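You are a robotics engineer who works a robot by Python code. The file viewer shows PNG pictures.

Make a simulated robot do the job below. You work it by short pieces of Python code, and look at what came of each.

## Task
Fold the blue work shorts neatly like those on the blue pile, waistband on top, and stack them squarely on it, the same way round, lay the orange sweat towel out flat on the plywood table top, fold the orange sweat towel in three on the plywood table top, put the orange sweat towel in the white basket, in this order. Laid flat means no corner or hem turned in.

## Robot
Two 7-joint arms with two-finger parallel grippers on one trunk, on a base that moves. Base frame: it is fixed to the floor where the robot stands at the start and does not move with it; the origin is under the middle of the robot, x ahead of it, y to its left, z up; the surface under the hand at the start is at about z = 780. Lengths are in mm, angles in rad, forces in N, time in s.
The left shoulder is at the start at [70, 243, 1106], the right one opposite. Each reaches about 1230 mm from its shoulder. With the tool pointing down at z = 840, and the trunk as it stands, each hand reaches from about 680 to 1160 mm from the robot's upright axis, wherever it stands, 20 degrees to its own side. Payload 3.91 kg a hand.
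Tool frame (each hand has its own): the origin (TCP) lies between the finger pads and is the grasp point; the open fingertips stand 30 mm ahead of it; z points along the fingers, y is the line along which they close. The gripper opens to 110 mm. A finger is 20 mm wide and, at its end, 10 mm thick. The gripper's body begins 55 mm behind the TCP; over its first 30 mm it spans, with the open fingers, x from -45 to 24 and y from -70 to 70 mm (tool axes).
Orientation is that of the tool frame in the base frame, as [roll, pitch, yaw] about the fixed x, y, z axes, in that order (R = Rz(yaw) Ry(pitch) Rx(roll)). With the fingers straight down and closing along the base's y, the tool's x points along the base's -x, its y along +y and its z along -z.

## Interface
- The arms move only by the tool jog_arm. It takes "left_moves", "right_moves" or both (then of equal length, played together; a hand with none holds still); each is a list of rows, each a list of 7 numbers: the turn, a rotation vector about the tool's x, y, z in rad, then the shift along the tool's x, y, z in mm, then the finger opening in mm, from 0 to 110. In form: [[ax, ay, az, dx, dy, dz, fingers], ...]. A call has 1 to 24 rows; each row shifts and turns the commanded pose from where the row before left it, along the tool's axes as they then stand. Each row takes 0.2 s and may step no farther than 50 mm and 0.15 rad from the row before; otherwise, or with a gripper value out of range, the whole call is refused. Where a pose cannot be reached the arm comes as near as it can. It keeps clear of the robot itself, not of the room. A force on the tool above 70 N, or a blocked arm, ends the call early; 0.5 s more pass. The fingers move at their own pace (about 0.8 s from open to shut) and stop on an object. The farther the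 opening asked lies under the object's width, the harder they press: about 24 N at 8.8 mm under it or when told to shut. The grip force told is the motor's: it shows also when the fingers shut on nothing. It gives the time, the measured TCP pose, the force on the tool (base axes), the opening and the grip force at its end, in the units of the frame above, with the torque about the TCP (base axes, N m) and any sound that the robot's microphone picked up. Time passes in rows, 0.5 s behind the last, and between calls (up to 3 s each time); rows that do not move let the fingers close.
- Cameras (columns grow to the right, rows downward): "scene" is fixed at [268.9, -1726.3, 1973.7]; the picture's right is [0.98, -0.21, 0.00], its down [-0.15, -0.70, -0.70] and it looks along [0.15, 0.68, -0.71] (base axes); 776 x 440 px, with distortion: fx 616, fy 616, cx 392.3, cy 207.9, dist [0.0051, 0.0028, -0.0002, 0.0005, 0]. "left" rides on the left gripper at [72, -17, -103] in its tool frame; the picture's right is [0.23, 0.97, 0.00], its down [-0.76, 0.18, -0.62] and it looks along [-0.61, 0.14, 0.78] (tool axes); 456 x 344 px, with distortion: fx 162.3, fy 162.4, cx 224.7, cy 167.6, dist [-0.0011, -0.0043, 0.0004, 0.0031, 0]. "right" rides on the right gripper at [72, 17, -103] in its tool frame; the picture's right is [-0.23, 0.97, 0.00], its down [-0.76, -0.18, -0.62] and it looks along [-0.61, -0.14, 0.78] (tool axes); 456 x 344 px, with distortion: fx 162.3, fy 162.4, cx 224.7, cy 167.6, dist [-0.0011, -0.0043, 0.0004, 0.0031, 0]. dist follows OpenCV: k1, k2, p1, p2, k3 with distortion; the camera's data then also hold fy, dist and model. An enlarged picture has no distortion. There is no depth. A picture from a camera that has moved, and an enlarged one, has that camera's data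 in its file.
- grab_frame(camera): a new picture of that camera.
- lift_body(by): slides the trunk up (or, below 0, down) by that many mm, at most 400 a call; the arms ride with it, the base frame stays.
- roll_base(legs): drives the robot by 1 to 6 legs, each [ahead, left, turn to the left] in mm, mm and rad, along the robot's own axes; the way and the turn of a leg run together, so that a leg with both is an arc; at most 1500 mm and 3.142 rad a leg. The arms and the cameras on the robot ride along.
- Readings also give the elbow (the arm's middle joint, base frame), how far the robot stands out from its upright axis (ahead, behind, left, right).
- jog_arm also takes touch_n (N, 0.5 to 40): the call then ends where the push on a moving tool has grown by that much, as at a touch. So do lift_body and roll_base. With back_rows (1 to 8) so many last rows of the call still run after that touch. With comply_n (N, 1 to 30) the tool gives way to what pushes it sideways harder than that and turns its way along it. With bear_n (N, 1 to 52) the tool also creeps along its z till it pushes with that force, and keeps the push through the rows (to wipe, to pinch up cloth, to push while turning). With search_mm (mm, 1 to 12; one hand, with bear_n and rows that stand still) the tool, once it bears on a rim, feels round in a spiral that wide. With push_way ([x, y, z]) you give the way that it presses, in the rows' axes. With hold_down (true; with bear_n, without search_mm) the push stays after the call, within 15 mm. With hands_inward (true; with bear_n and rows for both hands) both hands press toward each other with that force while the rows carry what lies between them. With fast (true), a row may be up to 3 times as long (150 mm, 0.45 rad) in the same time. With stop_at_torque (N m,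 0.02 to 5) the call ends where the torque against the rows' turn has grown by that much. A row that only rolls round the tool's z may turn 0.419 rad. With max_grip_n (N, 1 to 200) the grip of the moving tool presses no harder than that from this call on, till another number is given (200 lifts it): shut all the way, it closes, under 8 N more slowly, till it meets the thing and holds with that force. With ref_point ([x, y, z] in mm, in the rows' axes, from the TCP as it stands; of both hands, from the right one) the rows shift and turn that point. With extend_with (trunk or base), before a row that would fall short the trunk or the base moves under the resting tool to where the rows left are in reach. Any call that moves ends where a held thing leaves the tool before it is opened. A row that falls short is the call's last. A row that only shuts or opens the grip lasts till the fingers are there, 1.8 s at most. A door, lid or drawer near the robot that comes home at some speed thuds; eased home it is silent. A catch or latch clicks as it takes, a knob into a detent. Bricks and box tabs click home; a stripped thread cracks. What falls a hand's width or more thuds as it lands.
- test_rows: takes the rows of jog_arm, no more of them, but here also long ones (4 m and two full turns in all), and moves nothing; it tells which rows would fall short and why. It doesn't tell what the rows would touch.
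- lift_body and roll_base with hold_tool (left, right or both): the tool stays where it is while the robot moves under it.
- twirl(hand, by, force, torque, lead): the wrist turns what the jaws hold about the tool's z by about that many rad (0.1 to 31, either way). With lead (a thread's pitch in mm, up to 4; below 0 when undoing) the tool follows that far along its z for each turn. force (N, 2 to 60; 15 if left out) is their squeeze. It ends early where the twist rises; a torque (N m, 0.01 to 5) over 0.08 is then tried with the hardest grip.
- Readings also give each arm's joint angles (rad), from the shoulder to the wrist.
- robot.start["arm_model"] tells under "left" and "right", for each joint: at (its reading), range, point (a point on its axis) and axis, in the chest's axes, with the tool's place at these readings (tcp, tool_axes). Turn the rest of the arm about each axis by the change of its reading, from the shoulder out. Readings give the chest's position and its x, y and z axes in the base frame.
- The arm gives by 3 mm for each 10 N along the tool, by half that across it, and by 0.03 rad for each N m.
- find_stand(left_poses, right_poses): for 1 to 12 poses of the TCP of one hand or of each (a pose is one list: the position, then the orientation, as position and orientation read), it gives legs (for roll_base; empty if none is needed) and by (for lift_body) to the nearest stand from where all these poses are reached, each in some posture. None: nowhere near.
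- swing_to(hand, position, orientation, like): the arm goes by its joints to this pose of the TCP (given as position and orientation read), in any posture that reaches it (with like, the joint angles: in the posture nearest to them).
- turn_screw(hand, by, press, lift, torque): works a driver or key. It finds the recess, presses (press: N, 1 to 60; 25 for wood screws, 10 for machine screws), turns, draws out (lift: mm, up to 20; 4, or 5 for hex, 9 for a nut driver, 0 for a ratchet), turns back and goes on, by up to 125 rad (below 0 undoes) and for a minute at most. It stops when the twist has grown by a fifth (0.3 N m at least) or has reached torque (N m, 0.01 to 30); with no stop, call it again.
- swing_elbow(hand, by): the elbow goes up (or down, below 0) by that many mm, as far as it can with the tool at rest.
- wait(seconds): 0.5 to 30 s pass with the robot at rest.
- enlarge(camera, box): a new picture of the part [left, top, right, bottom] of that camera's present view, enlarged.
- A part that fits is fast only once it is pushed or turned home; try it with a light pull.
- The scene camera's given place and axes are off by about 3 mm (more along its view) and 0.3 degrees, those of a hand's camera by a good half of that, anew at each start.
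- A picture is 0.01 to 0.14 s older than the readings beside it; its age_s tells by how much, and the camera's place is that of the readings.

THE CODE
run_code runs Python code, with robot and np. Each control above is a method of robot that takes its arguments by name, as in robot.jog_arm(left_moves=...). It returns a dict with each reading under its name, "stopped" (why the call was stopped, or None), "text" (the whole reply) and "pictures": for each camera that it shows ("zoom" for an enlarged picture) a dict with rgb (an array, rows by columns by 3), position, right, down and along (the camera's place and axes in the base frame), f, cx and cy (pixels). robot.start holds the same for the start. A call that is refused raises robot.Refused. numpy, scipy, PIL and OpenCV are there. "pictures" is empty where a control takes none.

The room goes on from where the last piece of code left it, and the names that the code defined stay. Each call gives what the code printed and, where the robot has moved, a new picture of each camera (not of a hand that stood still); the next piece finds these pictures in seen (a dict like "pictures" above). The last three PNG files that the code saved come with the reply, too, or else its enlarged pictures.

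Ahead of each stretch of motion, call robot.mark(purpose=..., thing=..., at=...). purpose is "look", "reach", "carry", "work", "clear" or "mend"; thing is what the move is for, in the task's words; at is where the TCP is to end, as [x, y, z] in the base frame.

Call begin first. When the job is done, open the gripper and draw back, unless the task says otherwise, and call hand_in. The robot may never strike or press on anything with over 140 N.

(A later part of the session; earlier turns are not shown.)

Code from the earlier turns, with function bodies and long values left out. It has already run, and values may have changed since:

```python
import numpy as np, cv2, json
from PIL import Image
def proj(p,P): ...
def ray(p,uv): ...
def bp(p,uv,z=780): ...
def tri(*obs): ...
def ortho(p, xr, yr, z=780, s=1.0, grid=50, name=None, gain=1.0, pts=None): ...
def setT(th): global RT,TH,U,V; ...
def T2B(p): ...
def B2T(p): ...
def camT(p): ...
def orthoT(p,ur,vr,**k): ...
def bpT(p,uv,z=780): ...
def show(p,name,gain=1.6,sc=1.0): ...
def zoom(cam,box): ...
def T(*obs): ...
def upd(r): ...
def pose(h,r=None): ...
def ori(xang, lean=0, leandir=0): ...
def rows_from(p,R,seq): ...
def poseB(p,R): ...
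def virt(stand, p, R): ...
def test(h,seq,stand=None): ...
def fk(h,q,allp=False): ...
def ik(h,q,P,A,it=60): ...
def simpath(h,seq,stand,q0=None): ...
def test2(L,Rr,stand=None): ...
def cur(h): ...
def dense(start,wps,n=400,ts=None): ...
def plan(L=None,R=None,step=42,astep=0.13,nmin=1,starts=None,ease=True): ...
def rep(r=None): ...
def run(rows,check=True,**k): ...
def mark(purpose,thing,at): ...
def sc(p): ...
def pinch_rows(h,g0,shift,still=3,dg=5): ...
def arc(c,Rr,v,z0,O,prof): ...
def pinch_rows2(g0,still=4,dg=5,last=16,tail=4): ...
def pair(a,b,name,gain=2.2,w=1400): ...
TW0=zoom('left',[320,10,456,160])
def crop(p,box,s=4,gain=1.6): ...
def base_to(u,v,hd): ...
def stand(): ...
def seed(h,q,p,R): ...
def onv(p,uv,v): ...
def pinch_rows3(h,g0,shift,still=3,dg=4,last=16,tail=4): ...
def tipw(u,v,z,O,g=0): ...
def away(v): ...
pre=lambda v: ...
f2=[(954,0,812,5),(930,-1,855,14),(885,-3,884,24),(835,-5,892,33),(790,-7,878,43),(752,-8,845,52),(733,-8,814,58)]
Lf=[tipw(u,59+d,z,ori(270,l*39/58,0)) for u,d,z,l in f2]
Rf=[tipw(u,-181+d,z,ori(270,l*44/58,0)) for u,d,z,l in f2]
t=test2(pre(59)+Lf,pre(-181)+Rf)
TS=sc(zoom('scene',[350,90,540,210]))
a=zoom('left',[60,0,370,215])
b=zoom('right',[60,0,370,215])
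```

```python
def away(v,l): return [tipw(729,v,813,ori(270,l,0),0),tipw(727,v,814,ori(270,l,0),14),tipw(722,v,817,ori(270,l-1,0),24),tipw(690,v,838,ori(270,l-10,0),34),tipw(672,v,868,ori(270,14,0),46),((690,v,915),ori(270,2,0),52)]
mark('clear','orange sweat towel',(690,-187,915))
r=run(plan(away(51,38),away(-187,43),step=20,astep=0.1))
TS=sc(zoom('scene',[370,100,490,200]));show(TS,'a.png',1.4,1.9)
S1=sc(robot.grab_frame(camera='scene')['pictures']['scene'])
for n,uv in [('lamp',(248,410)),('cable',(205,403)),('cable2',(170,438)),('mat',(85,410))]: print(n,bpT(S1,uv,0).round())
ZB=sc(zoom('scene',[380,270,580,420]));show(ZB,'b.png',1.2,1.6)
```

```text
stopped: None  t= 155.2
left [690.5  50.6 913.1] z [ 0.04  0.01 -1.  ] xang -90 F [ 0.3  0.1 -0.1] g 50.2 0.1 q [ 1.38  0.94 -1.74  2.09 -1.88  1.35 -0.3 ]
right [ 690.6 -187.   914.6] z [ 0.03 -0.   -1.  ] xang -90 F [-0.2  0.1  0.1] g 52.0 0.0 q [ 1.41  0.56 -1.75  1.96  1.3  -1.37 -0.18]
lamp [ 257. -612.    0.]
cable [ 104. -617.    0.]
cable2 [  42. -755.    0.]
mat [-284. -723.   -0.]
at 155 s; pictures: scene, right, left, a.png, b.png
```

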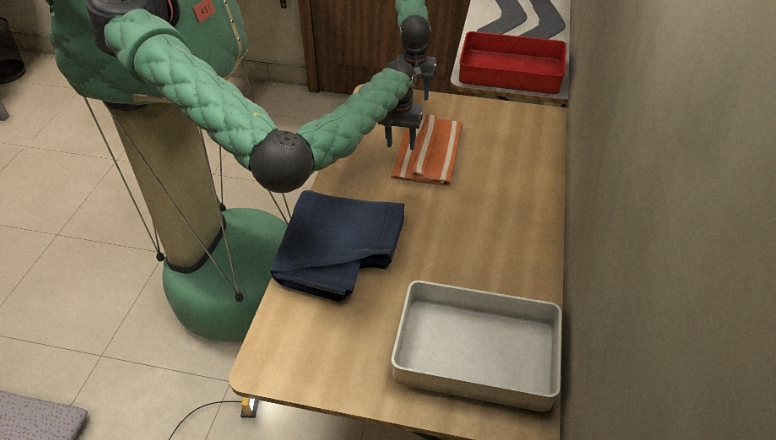

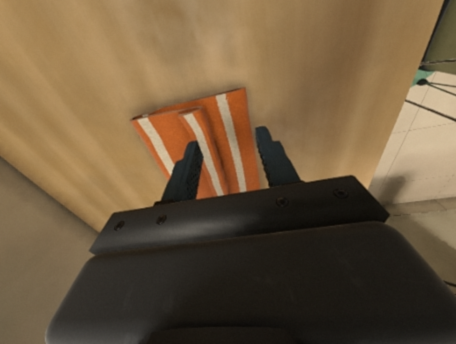

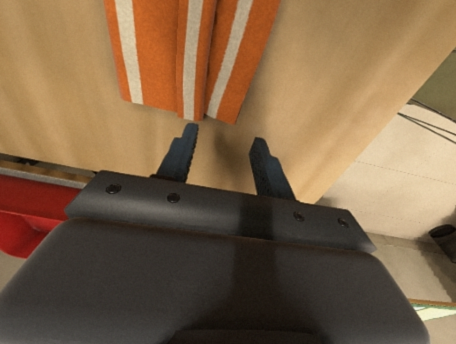

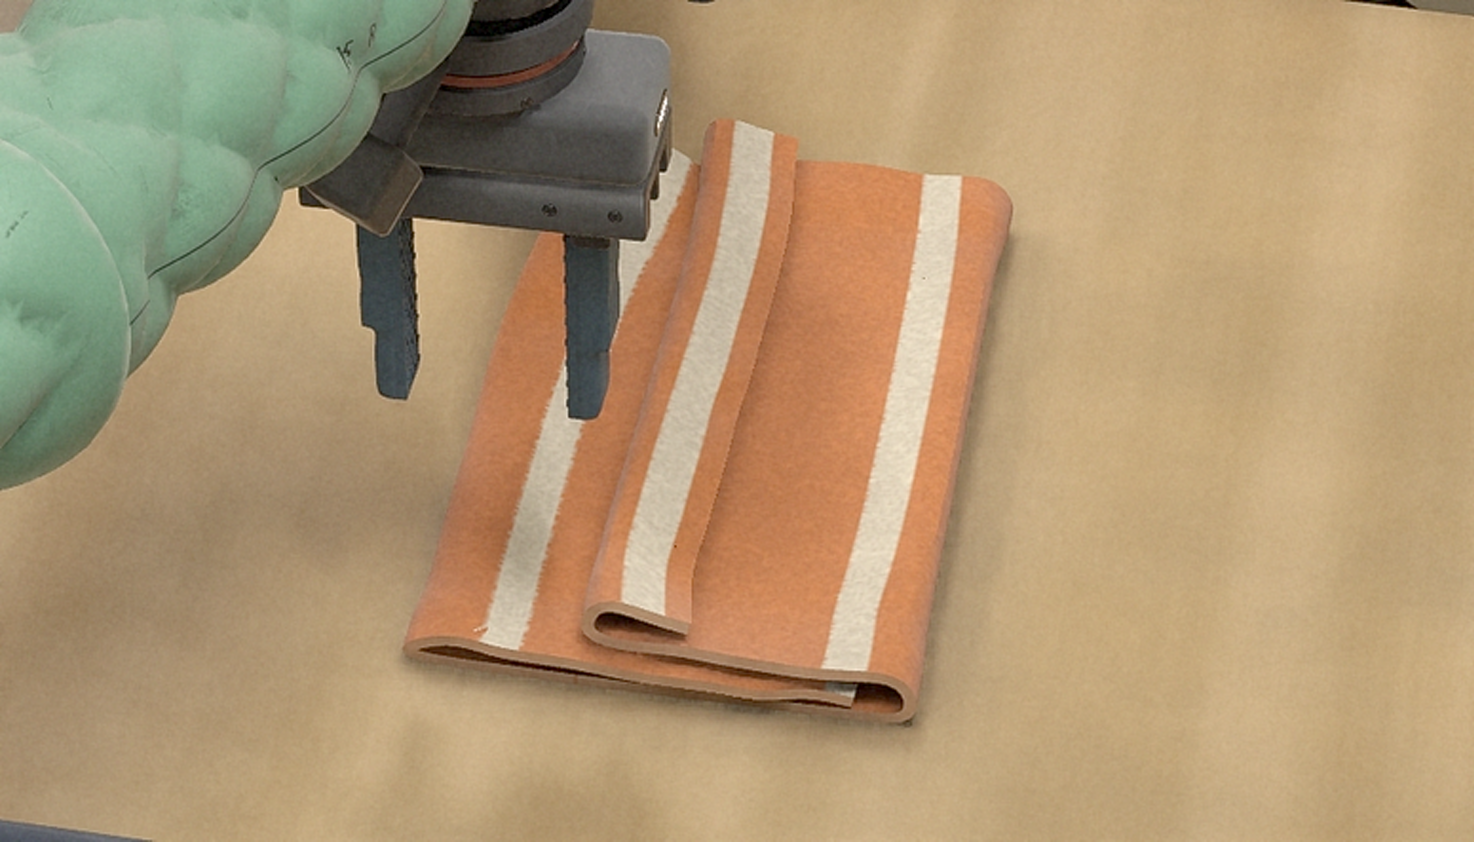

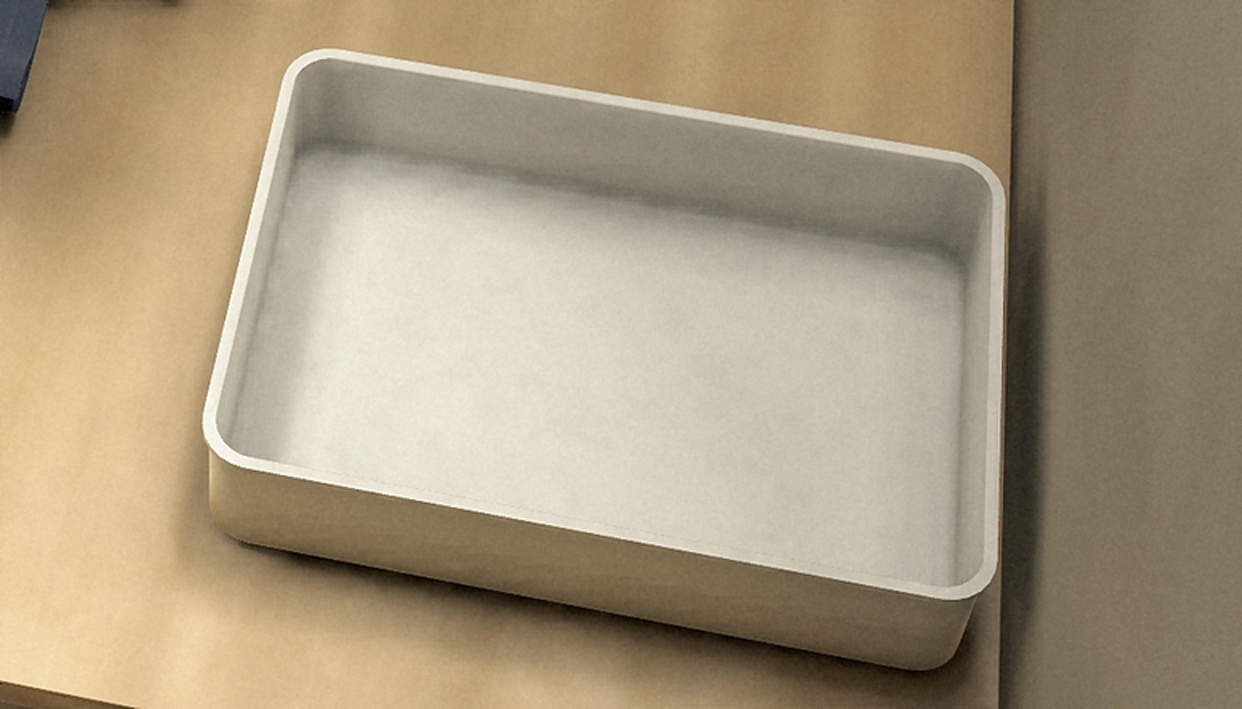

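```python
HR=zoom('right',[120,70,270,183]);show(HR,'a.png',1.3,2.6)
HL=zoom('left',[100,20,270,148]);show(HL,'b.png',1.3,2.6)
```

```text
at 155 s; pictures: a.png, b.png
```

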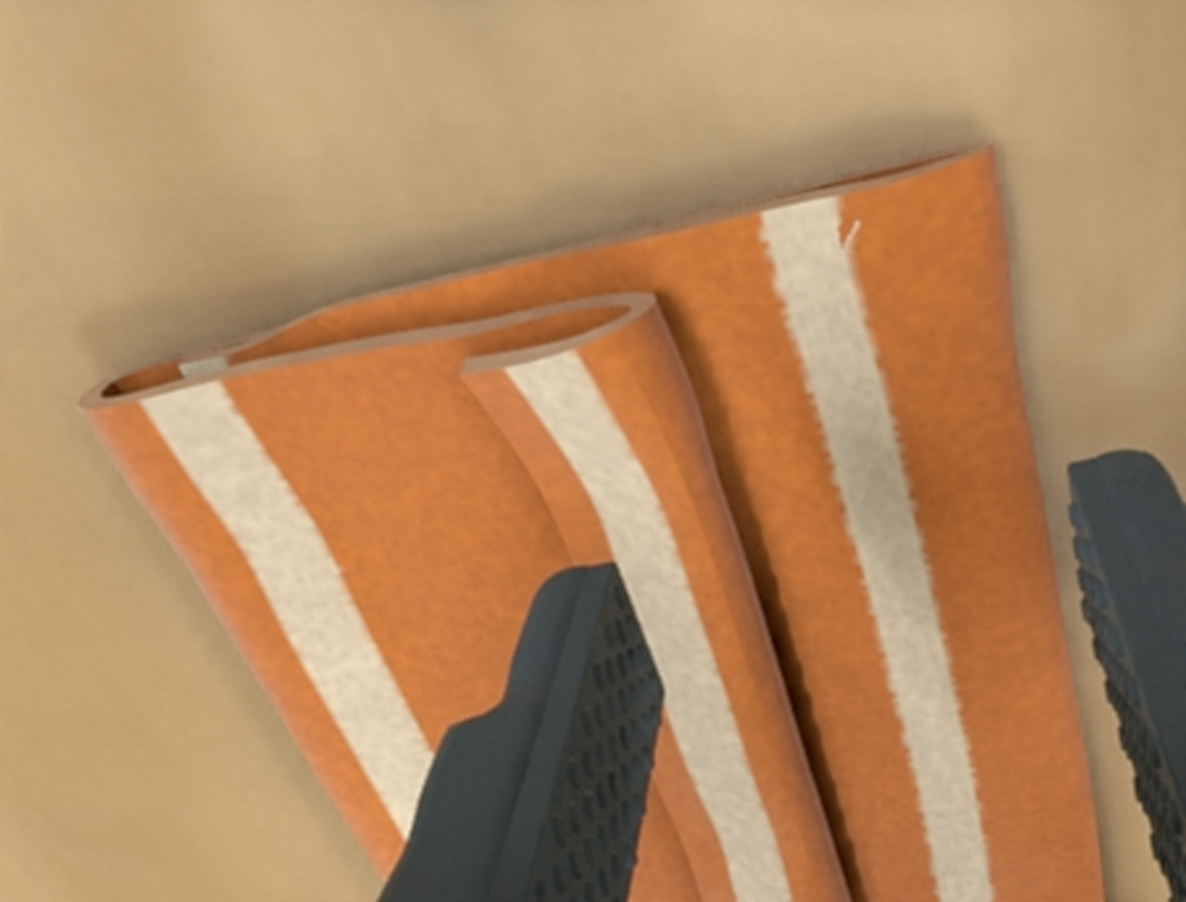

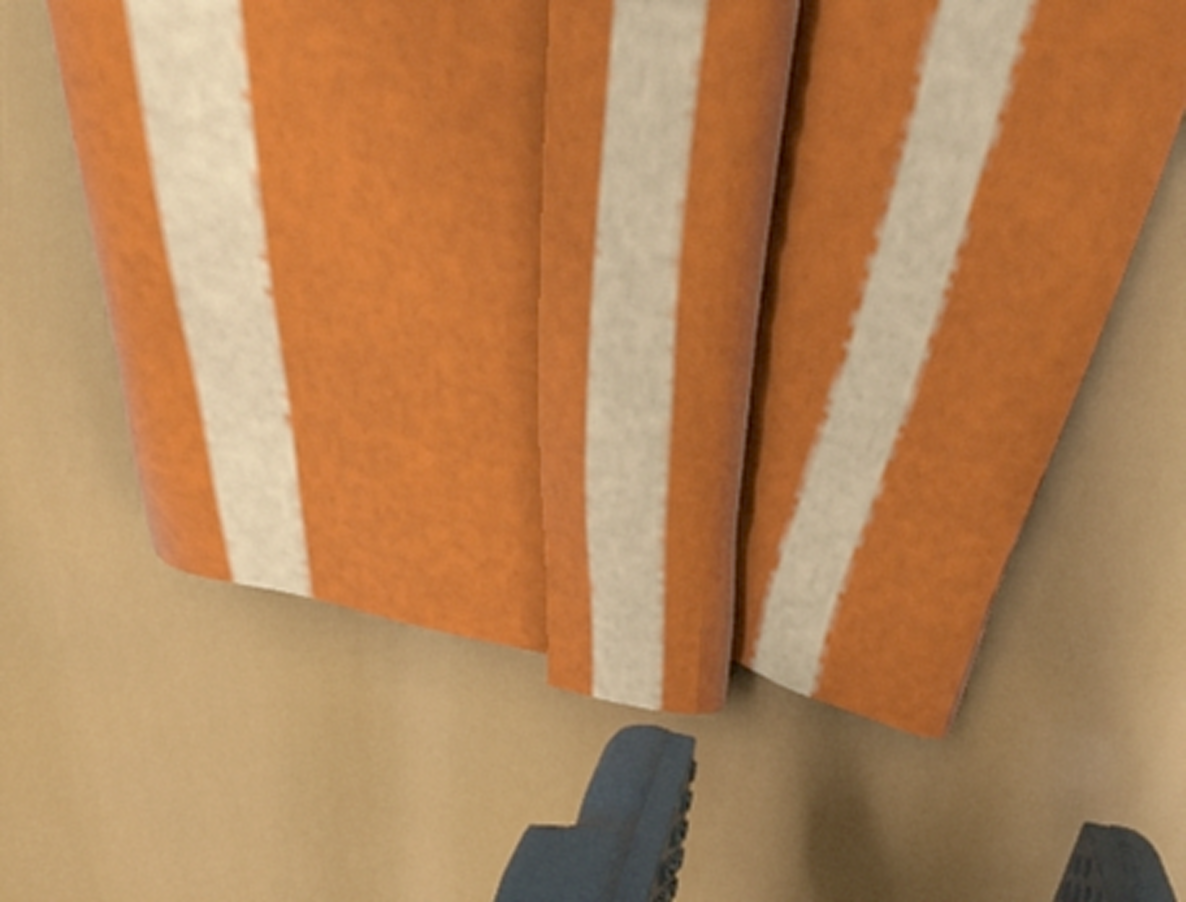

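```python
print('edge R',T((TS,(690/1.9,624/1.9)),(HR,(462/2.6,374/2.6))))
print('s3 R inner',T((TS,(822/1.9,668/1.9)),(HR,(221/2.6,381/2.6))))
print('s1 R',T((TS,(520/1.9,650/1.9)),(HR,(761/2.6,211/2.6))))
print('edge L',T((TS,(798/1.9,139/1.9)),(HL,(549/2.6,685/2.6))))
print('s3 L',T((TS,(922/1.9,174/1.9)),(HL,(312/2.6,598/2.6))))
```

```text
edge R (array([ 761.7, -192.7,  800.6]), array([0.8, 0.8]))
s3 R inner (array([ 807.7, -199.6,  795.3]), array([0.8, 0.8]))
s1 R (array([ 705.5, -204.3,  788.7]), array([1.4, 1.4]))
edge L (array([756.5,  77.2, 800.9]), array([0.7, 0.7]))
s3 L (array([804.2,  72.8, 795.8]), array([0.1, 0.1]))
at 155 s; pictures: none, as the robot has not moved
```

```python
def rake(v): return [((765,v,870),ori(270),12),((781,v,840),ori(270),0),((780,v,824.5),ori(270),0)]
def rake2(v): return [((750,v,824.5),ori(270),0),((720,v,826),ori(270),0),((700,v,836),ori(270),0),((690,v,870),ori(270),20),((692,v,915),ori(270),50)]
mark('mend','orange sweat towel',(720,-155,826))
r=run(plan(rake(30),rake(-155),step=25))
r=run(plan(rake2(30),rake2(-155),step=15))
TS=sc(zoom('scene',[370,100,490,200]));show(TS,'a.png',1.4,1.9)
```

```text
stopped: None  t= 157.1
left [779.9  30.2 824.6] z [-0. -0. -1.] xang -90 F [0.2 0.5 0.6] g 0.0 17.3 q [ 1.31  0.79 -1.75  1.79 -1.85  1.26 -0.44]
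right [ 779.8 -155.1  824.9] z [ 0. -0. -1.] xang -90 F [0.  0.  0.4] g 0.0 16.5 q [ 1.33  0.42 -1.77  1.64  1.31 -1.29 -0.35]
stopped: None  t= 160.3
left [692.   30.1 914.8] z [-0.   -0.01 -1.  ] xang -90 F [ 0.1  0.5 -0.1] g 50.0 0.0 q [ 1.39  0.9  -1.73  2.07 -1.83  1.35 -0.3 ]
right [ 692.4 -155.7  914.9] z [-0.  0. -1.] xang -90 F [-0.2  0.1  0.1] g 50.2 0.1 q [ 1.4   0.5  -1.74  1.92  1.34 -1.39 -0.18]
at 160 s; pictures: scene, right, left, a.png
```

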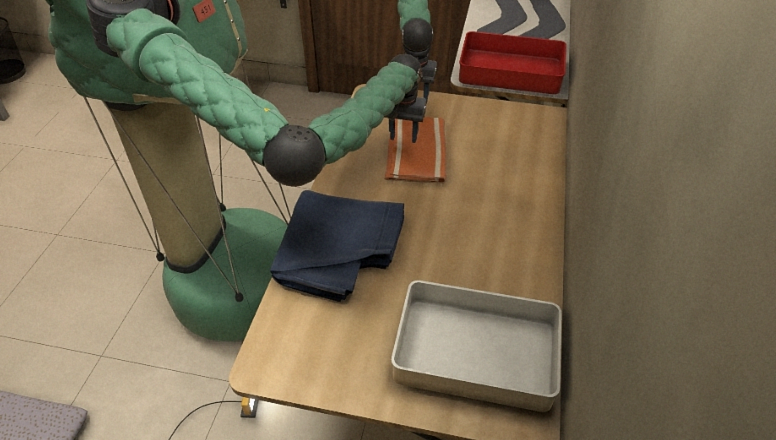

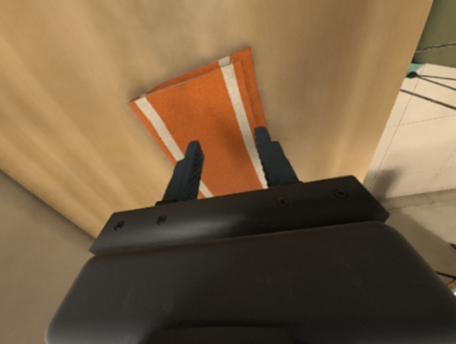

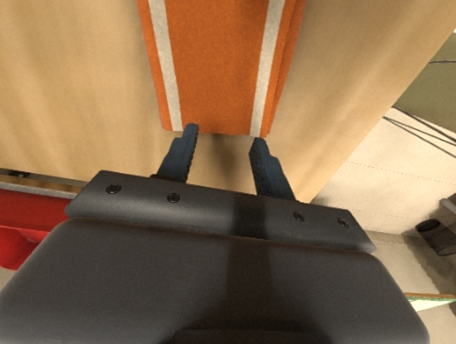

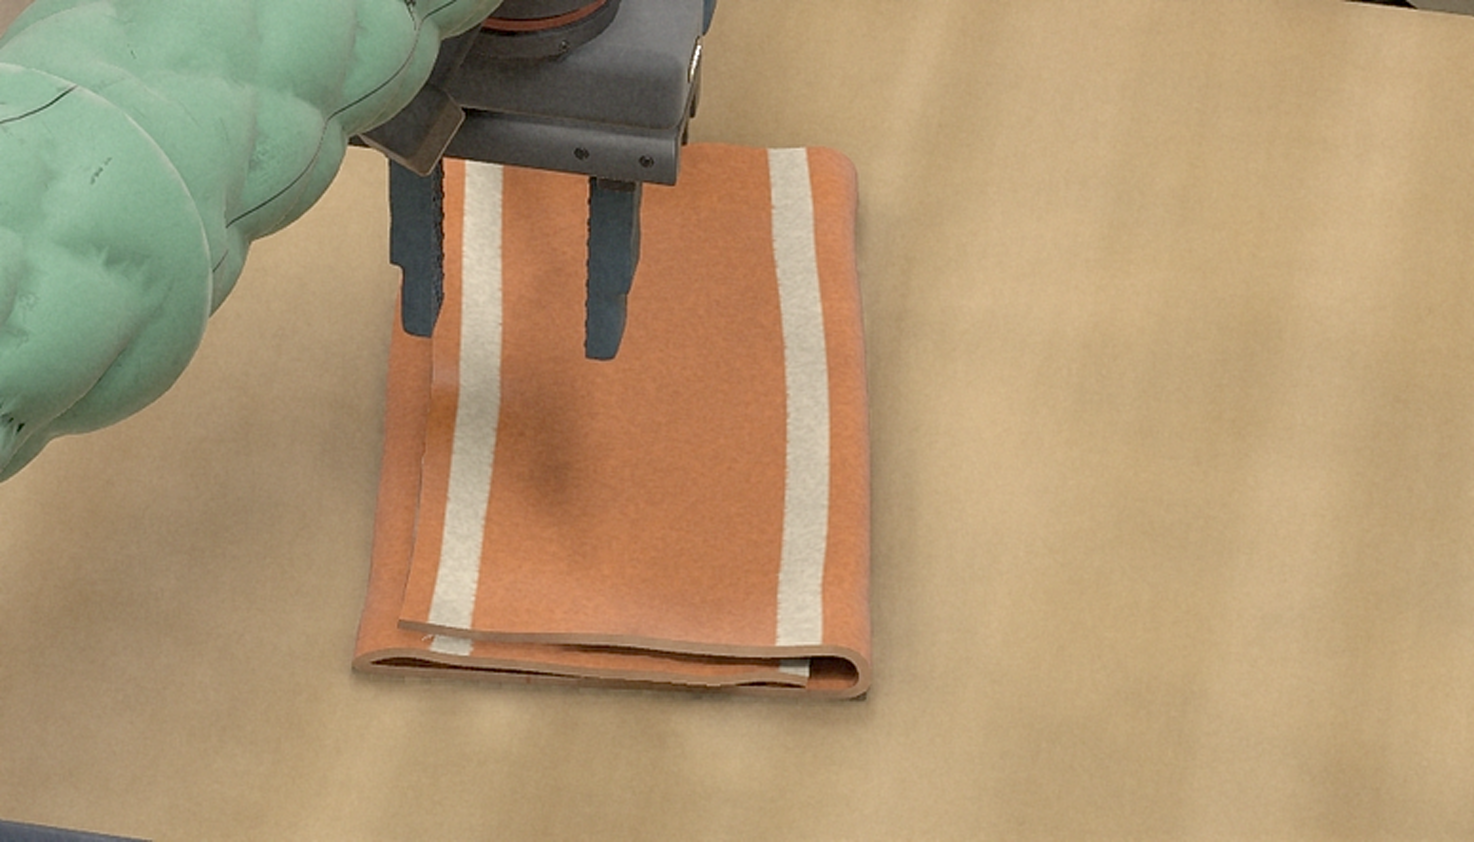

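```python
r=upd(robot.wait(seconds=1.5))
HL=zoom('left',[110,0,340,174]);HR=zoom('right',[100,30,330,204])
a=orthoT(HL,(580,860),(-70,110),z=793,s=2.5,grid=20,gain=1.3)
b=orthoT(HR,(580,860),(-250,-70),z=793,s=2.5,grid=20,gain=1.3)
c=orthoT(TS,(580,860),(-250,110),z=793,s=2.5,grid=20,gain=1.3)
Image.fromarray(np.hstack([np.vstack([a,b]),c])).save('a.png')
for z in (845,855,865):
    print(z,'rim +v',bpT(ZB,(640/1.6,100/1.6),z).round(),'rim -v',bpT(ZB,(600/1.6,533/1.6),z).round(),'rim near',bpT(ZB,(243/1.6,260/1.6),z).round(),'rim far',bpT(ZB,(1002/1.6,390/1.6),z).round())
print('floor +v',bpT(ZB,(640/1.6,195/1.6),784).round(),'outer bottom -v',bpT(ZB,(600/1.6,610/1.6),780).round(),'floor near',bpT(ZB,(268/1.6,290/1.6),784).round(),'floor far',bpT(ZB,(958/1.6,400/1.6),784).round())
print('rim from TW0',[bpT(TW0,(1100/2.8,735/2.8),z).round() for z in (845,855,865)])
```

```text
845 rim +v [ 966. -599.  845.] rim -v [ 973. -830.  845.] rim near [ 797. -726.  845.] rim far [1139. -725.  845.]
855 rim +v [ 966. -607.  855.] rim -v [ 972. -836.  855.] rim near [ 799. -733.  855.] rim far [1137. -731.  855.]
865 rim +v [ 966. -614.  865.] rim -v [ 972. -841.  865.] rim near [ 800. -739.  865.] rim far [1135. -738.  865.]
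floor +v [ 974. -610.  784.] outer bottom -v [ 979. -830.  780.] floor near [ 805. -701.  784.] floor far [1130. -694.  784.]
rim from TW0 [array([ 876., -614.,  845.]), array([ 877., -599.,  855.]), array([ 878., -585.,  865.])]
at 162 s; pictures: scene, a.png
```

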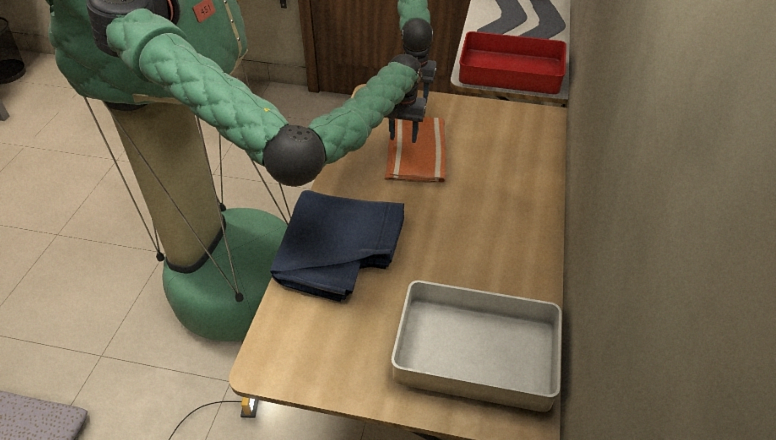

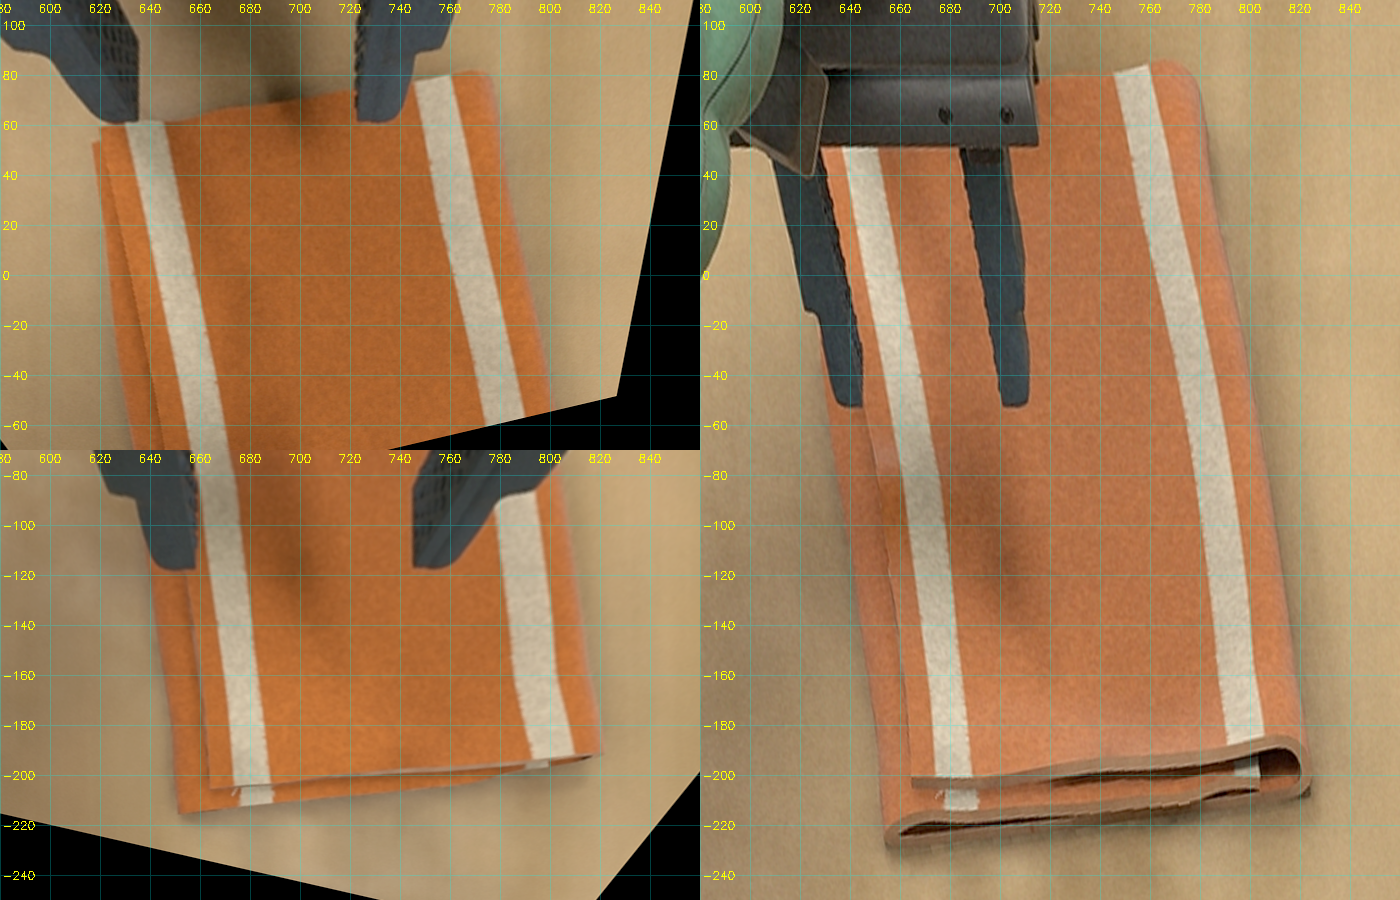

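```python
gl=(666,23);gr=(698,-165)
Lg=[((*gl,865),ori(278.5),52),((*gl,827),ori(278.5),52),((*gl,1000),ori(278.5),0)]
Rg=[((*gr,865),ori(278.5),52),((*gr,827),ori(278.5),52),((*gr,1000),ori(278.5),0)]
print(test2(Lg,Rg))
Lb=[((950,-520,1020),ori(225),0),((1062,-765,1020),ori(180),0),((1062,-775,910),ori(180),0),((1062,-705,822),ori(180),0),((1062,-683,930),ori(180),52)]
Rb=[((815,-655,1020),ori(225),0),((871,-765,1020),ori(180),0),((871,-775,910),ori(180),0),((871,-705,822),ori(180),0),((871,-683,930),ori(180),52)]
for st in [(110,-230,-45,0),(110,-230,-45,-120),(120,-250,-42,-150),(130,-260,-45,-150)]:
    print(st,test2(Lb,Rb,st))
st=(120,-250,-42,40);simpath('left',Lb,st);simpath('right',Rb,st)
show(sc(zoom('scene',[150,290,330,440])),'a.png',1.2,1.3)
```

```text
every row is in reach
(110, -230, -45, 0) every row is in reach
(110, -230, -45, -120) every row is in reach
(120, -250, -42, -150) every row is in reach
(130, -260, -45, -150) every row is in reach
left [ 950 -520 1020] [ 1.67  0.96 -1.59  1.71 -1.51  1.63 -0.88] err 0.000 elbow [ 868.  -27. 1177.]
left [1062 -765 1020] [ 1.64  0.42 -1.59  0.86 -1.53  1.63 -1.97] err 0.000 elbow [ 836. -320. 1181.]
left [1062 -775  910] [ 1.53  0.39 -1.61  0.83 -1.56  1.52 -1.98] err 0.000 elbow [ 831. -331. 1127.]
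left [1062 -705  822] [ 1.45  0.54 -1.63  1.01 -1.59  1.42 -1.93] err 0.000 elbow [ 855. -255. 1088.]
left [1062 -683  930] [ 1.56  0.6  -1.61  1.11 -1.56  1.53 -1.9 ] err 0.000 elbow [ 866. -223. 1139.]
right [ 815 -655 1020] [ 1.63  0.18 -1.54  1.45  1.63 -1.61 -0.24] err 0.000 elbow [ 369. -881. 1186.]
right [ 871 -765 1020] [ 1.64  0.15 -1.56  1.16  1.63 -1.61  0.28] err 0.001 elbow [ 382. -869. 1187.]
right [ 871 -775  910] [ 1.53  0.15 -1.62  1.15  1.57 -1.51  0.27] err 0.000 elbow [ 381. -872. 1130.]
right [ 871 -705  822] [ 1.45  0.1  -1.66  1.2   1.51 -1.43  0.37] err 0.000 elbow [ 397. -850. 1084.]
right [ 871 -683  930] [ 1.55  0.1  -1.61  1.25  1.57 -1.53  0.42] err 0.000 elbow [ 400. -853. 1141.]
at 162 s; pictures: scene, a.png
```

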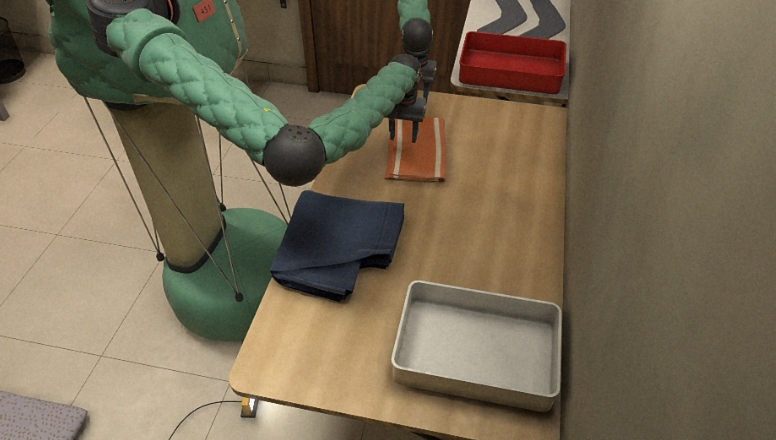

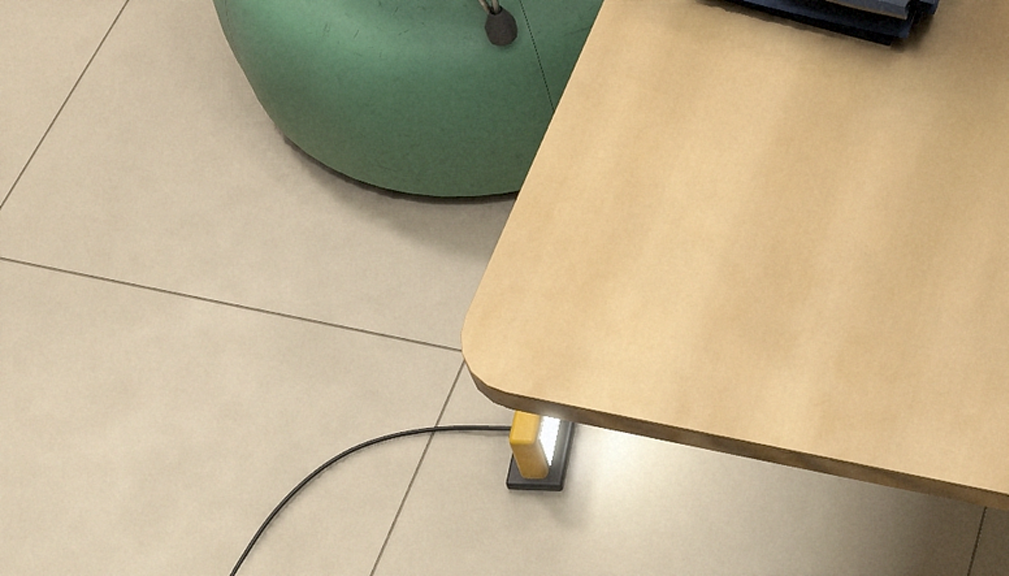

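```python
mark('reach','orange sweat towel',(*gr,820))
r=run(plan(Lg[:2],Rg[:2],step=30))
mark('work','orange sweat towel',(*gr,818))
r=run({'left_moves':pinch_rows2(52,still=4),'right_moves':pinch_rows2(52,still=4)},check=False,bear_n=9)
TS=sc(zoom('scene',[370,100,490,200]));show(TS,'a.png',1.4,1.9)
a=zoom('left',[130,50,330,200]);b=zoom('right',[130,50,330,200]);pair(a,b,'b.png',1.4,1400)
```

```text
stopped: None  t= 163.9
left [666.1  23.6 826.4] z [ 0.    0.01 -1.  ] xang -82 F [-0.2  0.5  0.5] g 52.0 0.2 q [ 1.28  0.86 -1.79  2.04 -1.96  1.28 -0.1 ]
right [ 698.4 -165.5  827.1] z [ 0.  0. -1.] xang -82 F [0.  0.  0.6] g 53.3 0.2 q [ 1.33  0.48 -1.81  1.84  1.25 -1.29 -0.35]
stopped: None  t= 168.0
left [666.7  23.9 819.5] z [ 0.01  0.   -1.  ] xang -82 F [ 0.7 -0.1 10. ] g 11.2 23.8 q [ 1.27  0.86 -1.78  2.03 -1.98  1.27 -0.11]
right [ 698.  -165.1  818. ] z [-0.  0. -1.] xang -82 F [-2.4  0.4  9.2] g 13.0 23.4 q [ 1.32  0.48 -1.81  1.82  1.25 -1.29 -0.36]
at 168 s; pictures: scene, right, left, a.png, b.png
```

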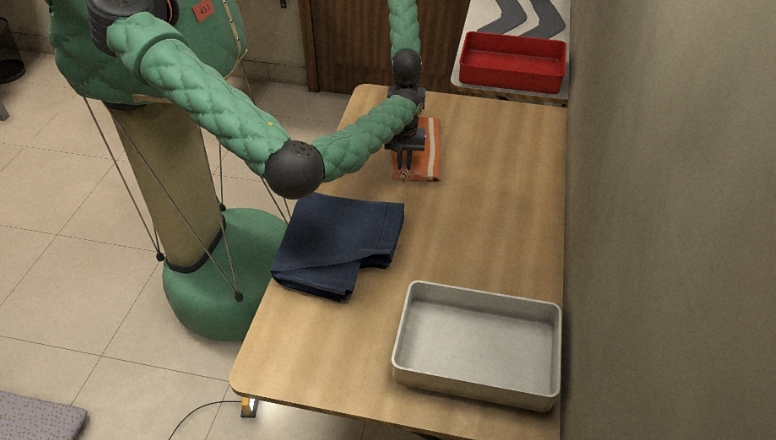

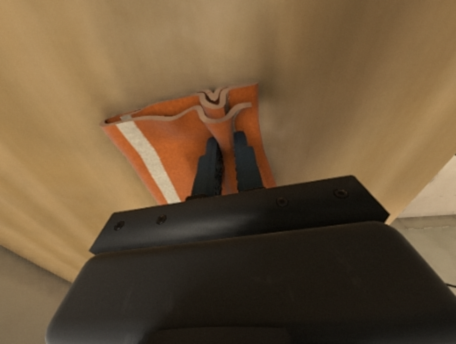

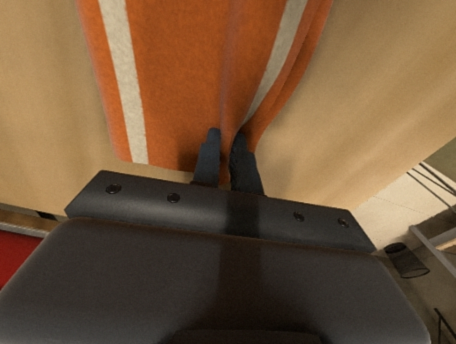

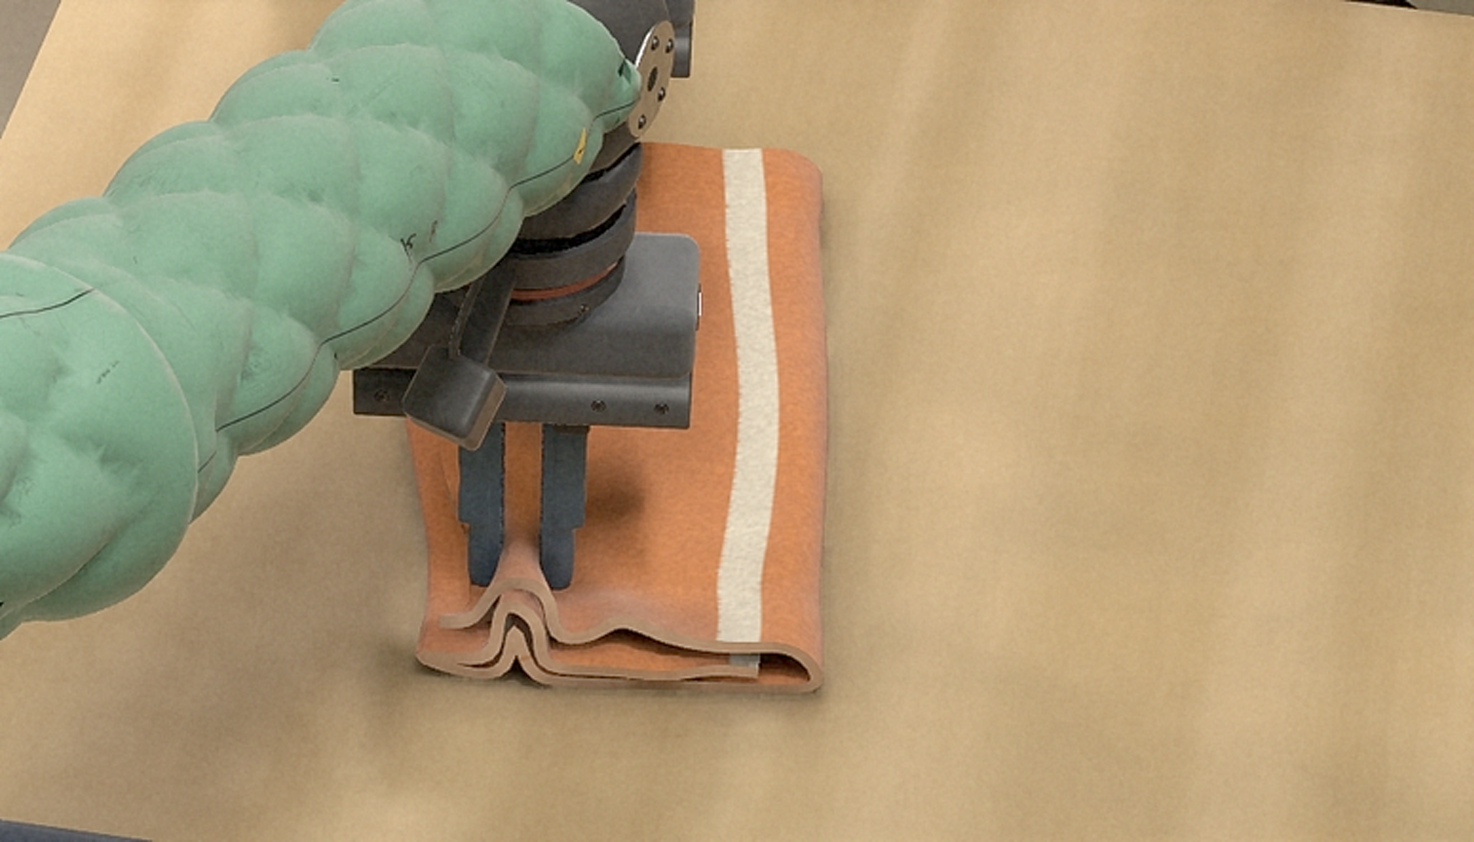

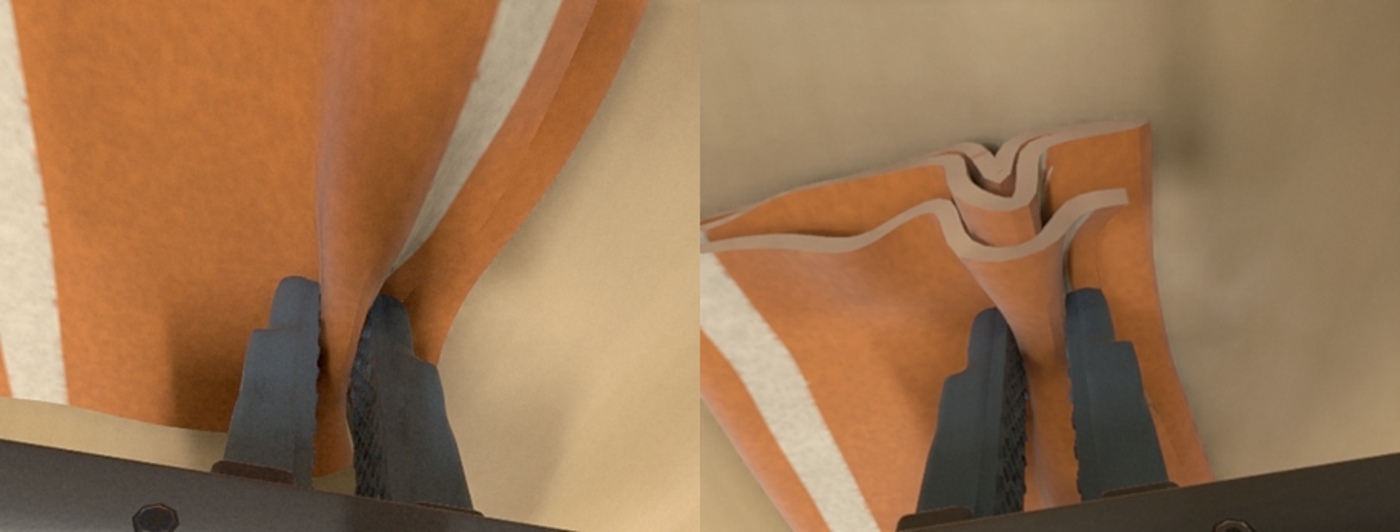

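```python
mark('carry','orange sweat towel',(gr[0]+40,gr[1],1020))
Lw=[((gl[0]+5,gl[1],880),ori(278.5),0),((gl[0]+40,gl[1],1020),ori(278.5),0)]
Rw=[((gr[0]+5,gr[1],880),ori(278.5),0),((gr[0]+40,gr[1],1020),ori(278.5),0)]
r=run(plan(Lw,Rw,step=26))
TS=sc(zoom('scene',[350,50,510,190]));show(TS,'a.png',1.4,1.7)
a=zoom('left',[100,20,360,215]);b=zoom('right',[100,20,360,215]);pair(a,b,'b.png',1.4,1400)
```

```text
stopped: None  t= 170.3
left [ 706.6   22.2 1016.2] z [-0.  0. -1.] xang -81 F [-0.2  0.4 -0.3] g 10.3 23.3 q [ 1.49  0.9  -1.64  2.09 -1.69  1.48 -0.16]
right [ 736.9 -164.7 1017.2] z [ 0.01  0.   -1.  ] xang -81 F [-0.1  0.2 -0.1] g 12.6 24.4 q [ 1.52  0.51 -1.67  1.88  1.48 -1.46 -0.4 ]
at 171 s; pictures: scene, right, left, a.png, b.png
```

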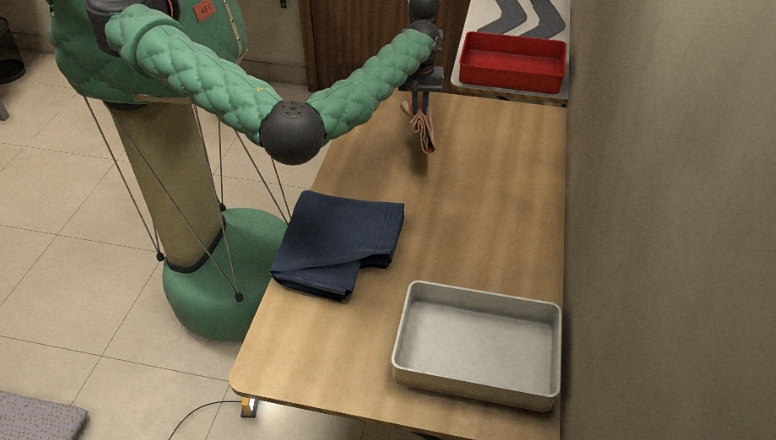

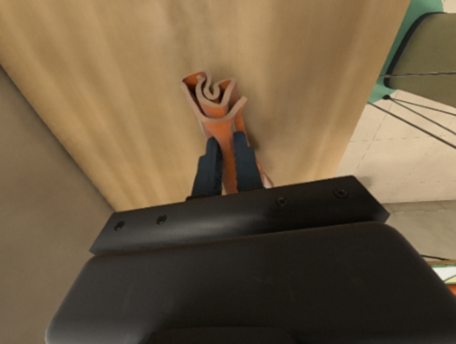

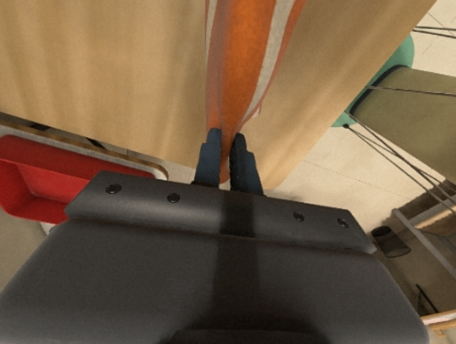

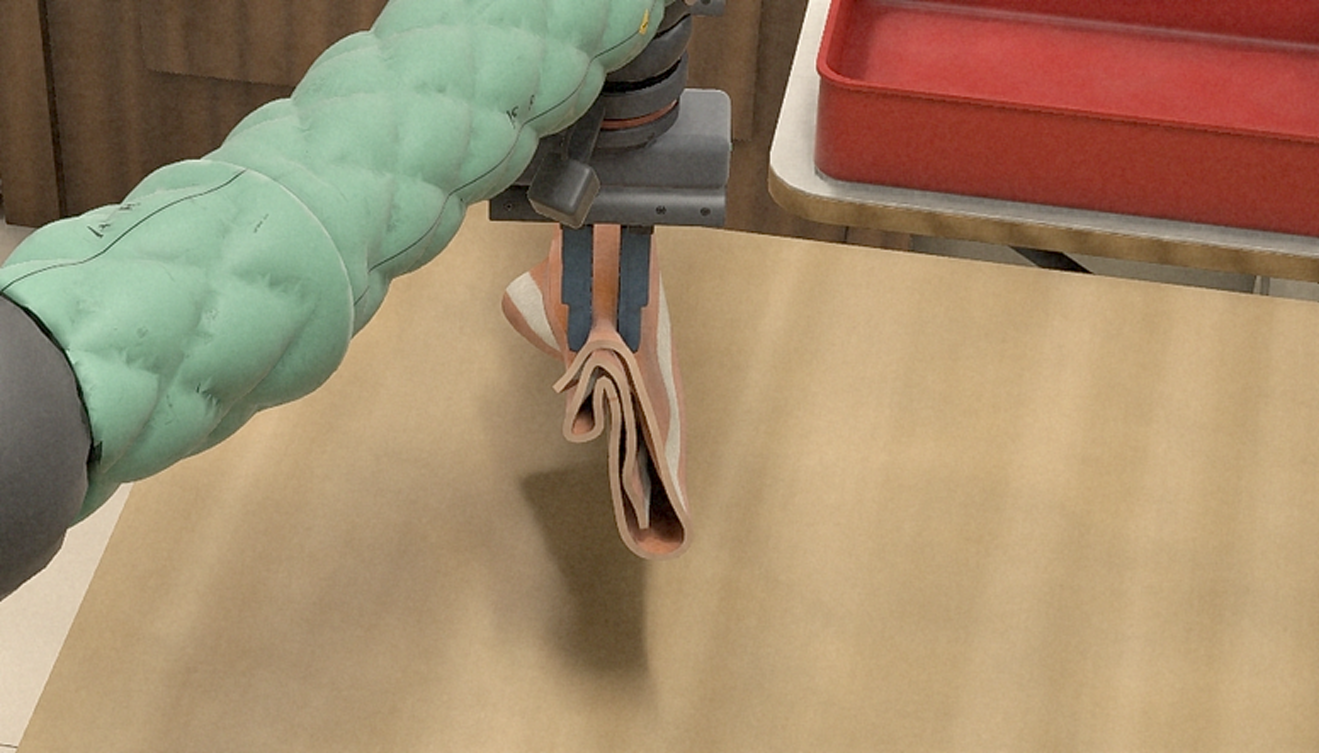

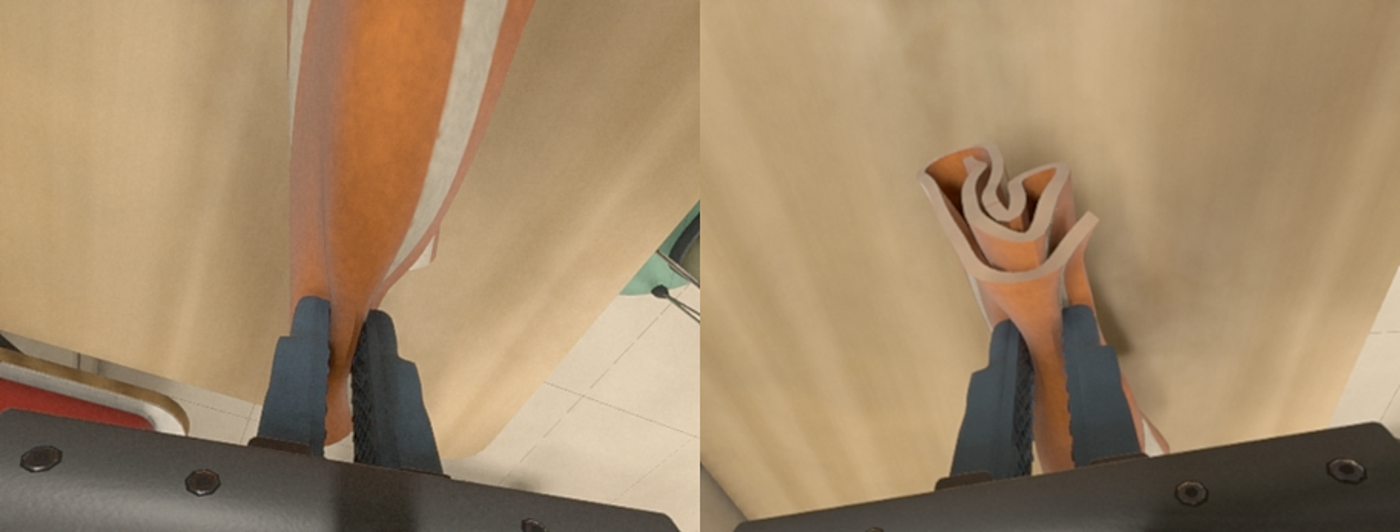

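```python
for v in (-80,-20,20,60): print(v,onv(TS,(503/1.7,300/1.7),v).round())
print('bottom R',onv(TS,(658/1.7,556/1.7),-205).round())
show(zoom('scene',[395,85,440,125]),'a.png',1.6,1.4)
a=zoom('left',[200,60,300,160]);b=zoom('right',[220,130,300,200]);pair(a,b,'b.png',1.6,1400)
```

```text
-80 [671. -80. 942.]
-20 [660. -20. 897.]
20 [652.  20. 868.]
60 [645.  60. 838.]
bottom R [ 776. -205.  890.]
at 173 s; pictures: a.png, b.png
```

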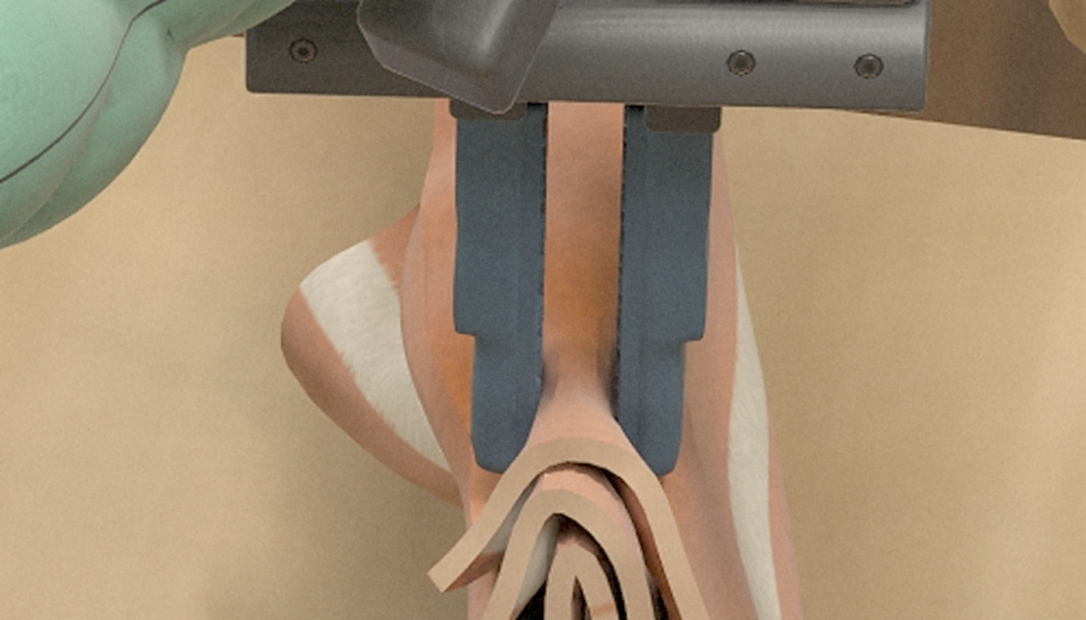

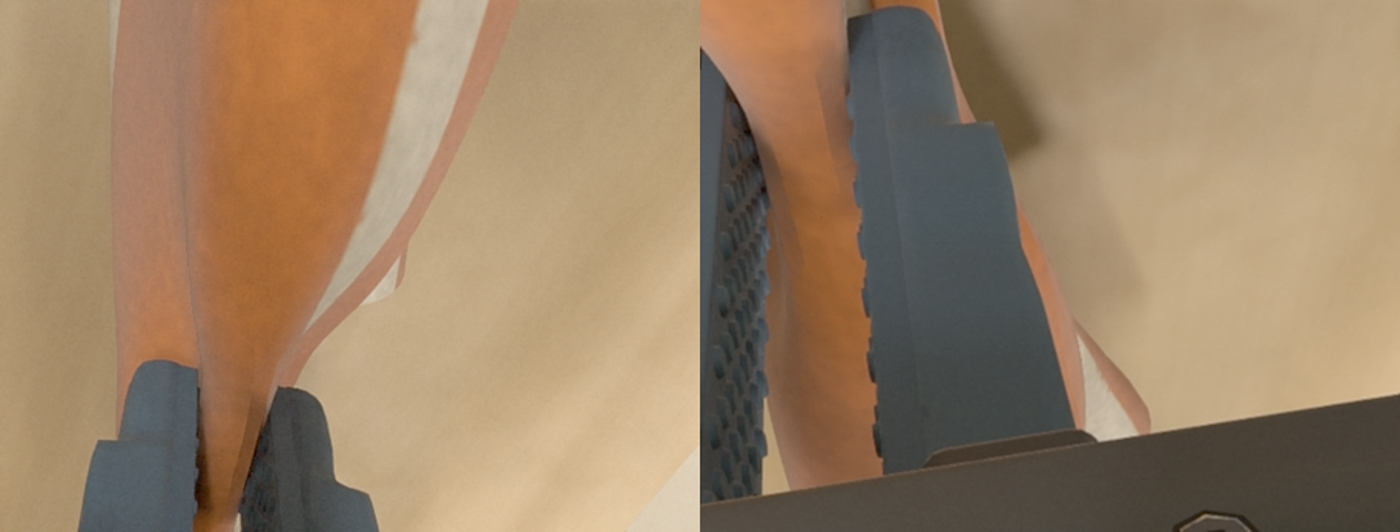

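```python
zs=sc(zoom('scene',[395,85,440,125])); zl=zoom('left',[200,60,300,160]); zr=zoom('right',[220,130,300,200]); k=700/456
print('lobe stripe end outer',T((zs,(301/1.4,287/1.4)),(zl,(397/k,290/k))))
print('lobe tip',T((zs,(283/1.4,335/1.4)),(zl,(405/k,275/k))), T((zs,(283/1.4,335/1.4)),(zr,(450/k,420/k))))
show(zoom('scene',[385,80,465,185]),'a.png',1.7,2.0)
```

```text
lobe stripe end outer (array([654. ,  17.6, 879. ]), array([1.8, 1.8]))
lobe tip (array([650.8,  15.6, 868.8]), array([2., 2.])) (array([651.4,  13.2, 871.1]), array([2., 2.]))
at 173 s; pictures: a.png
```

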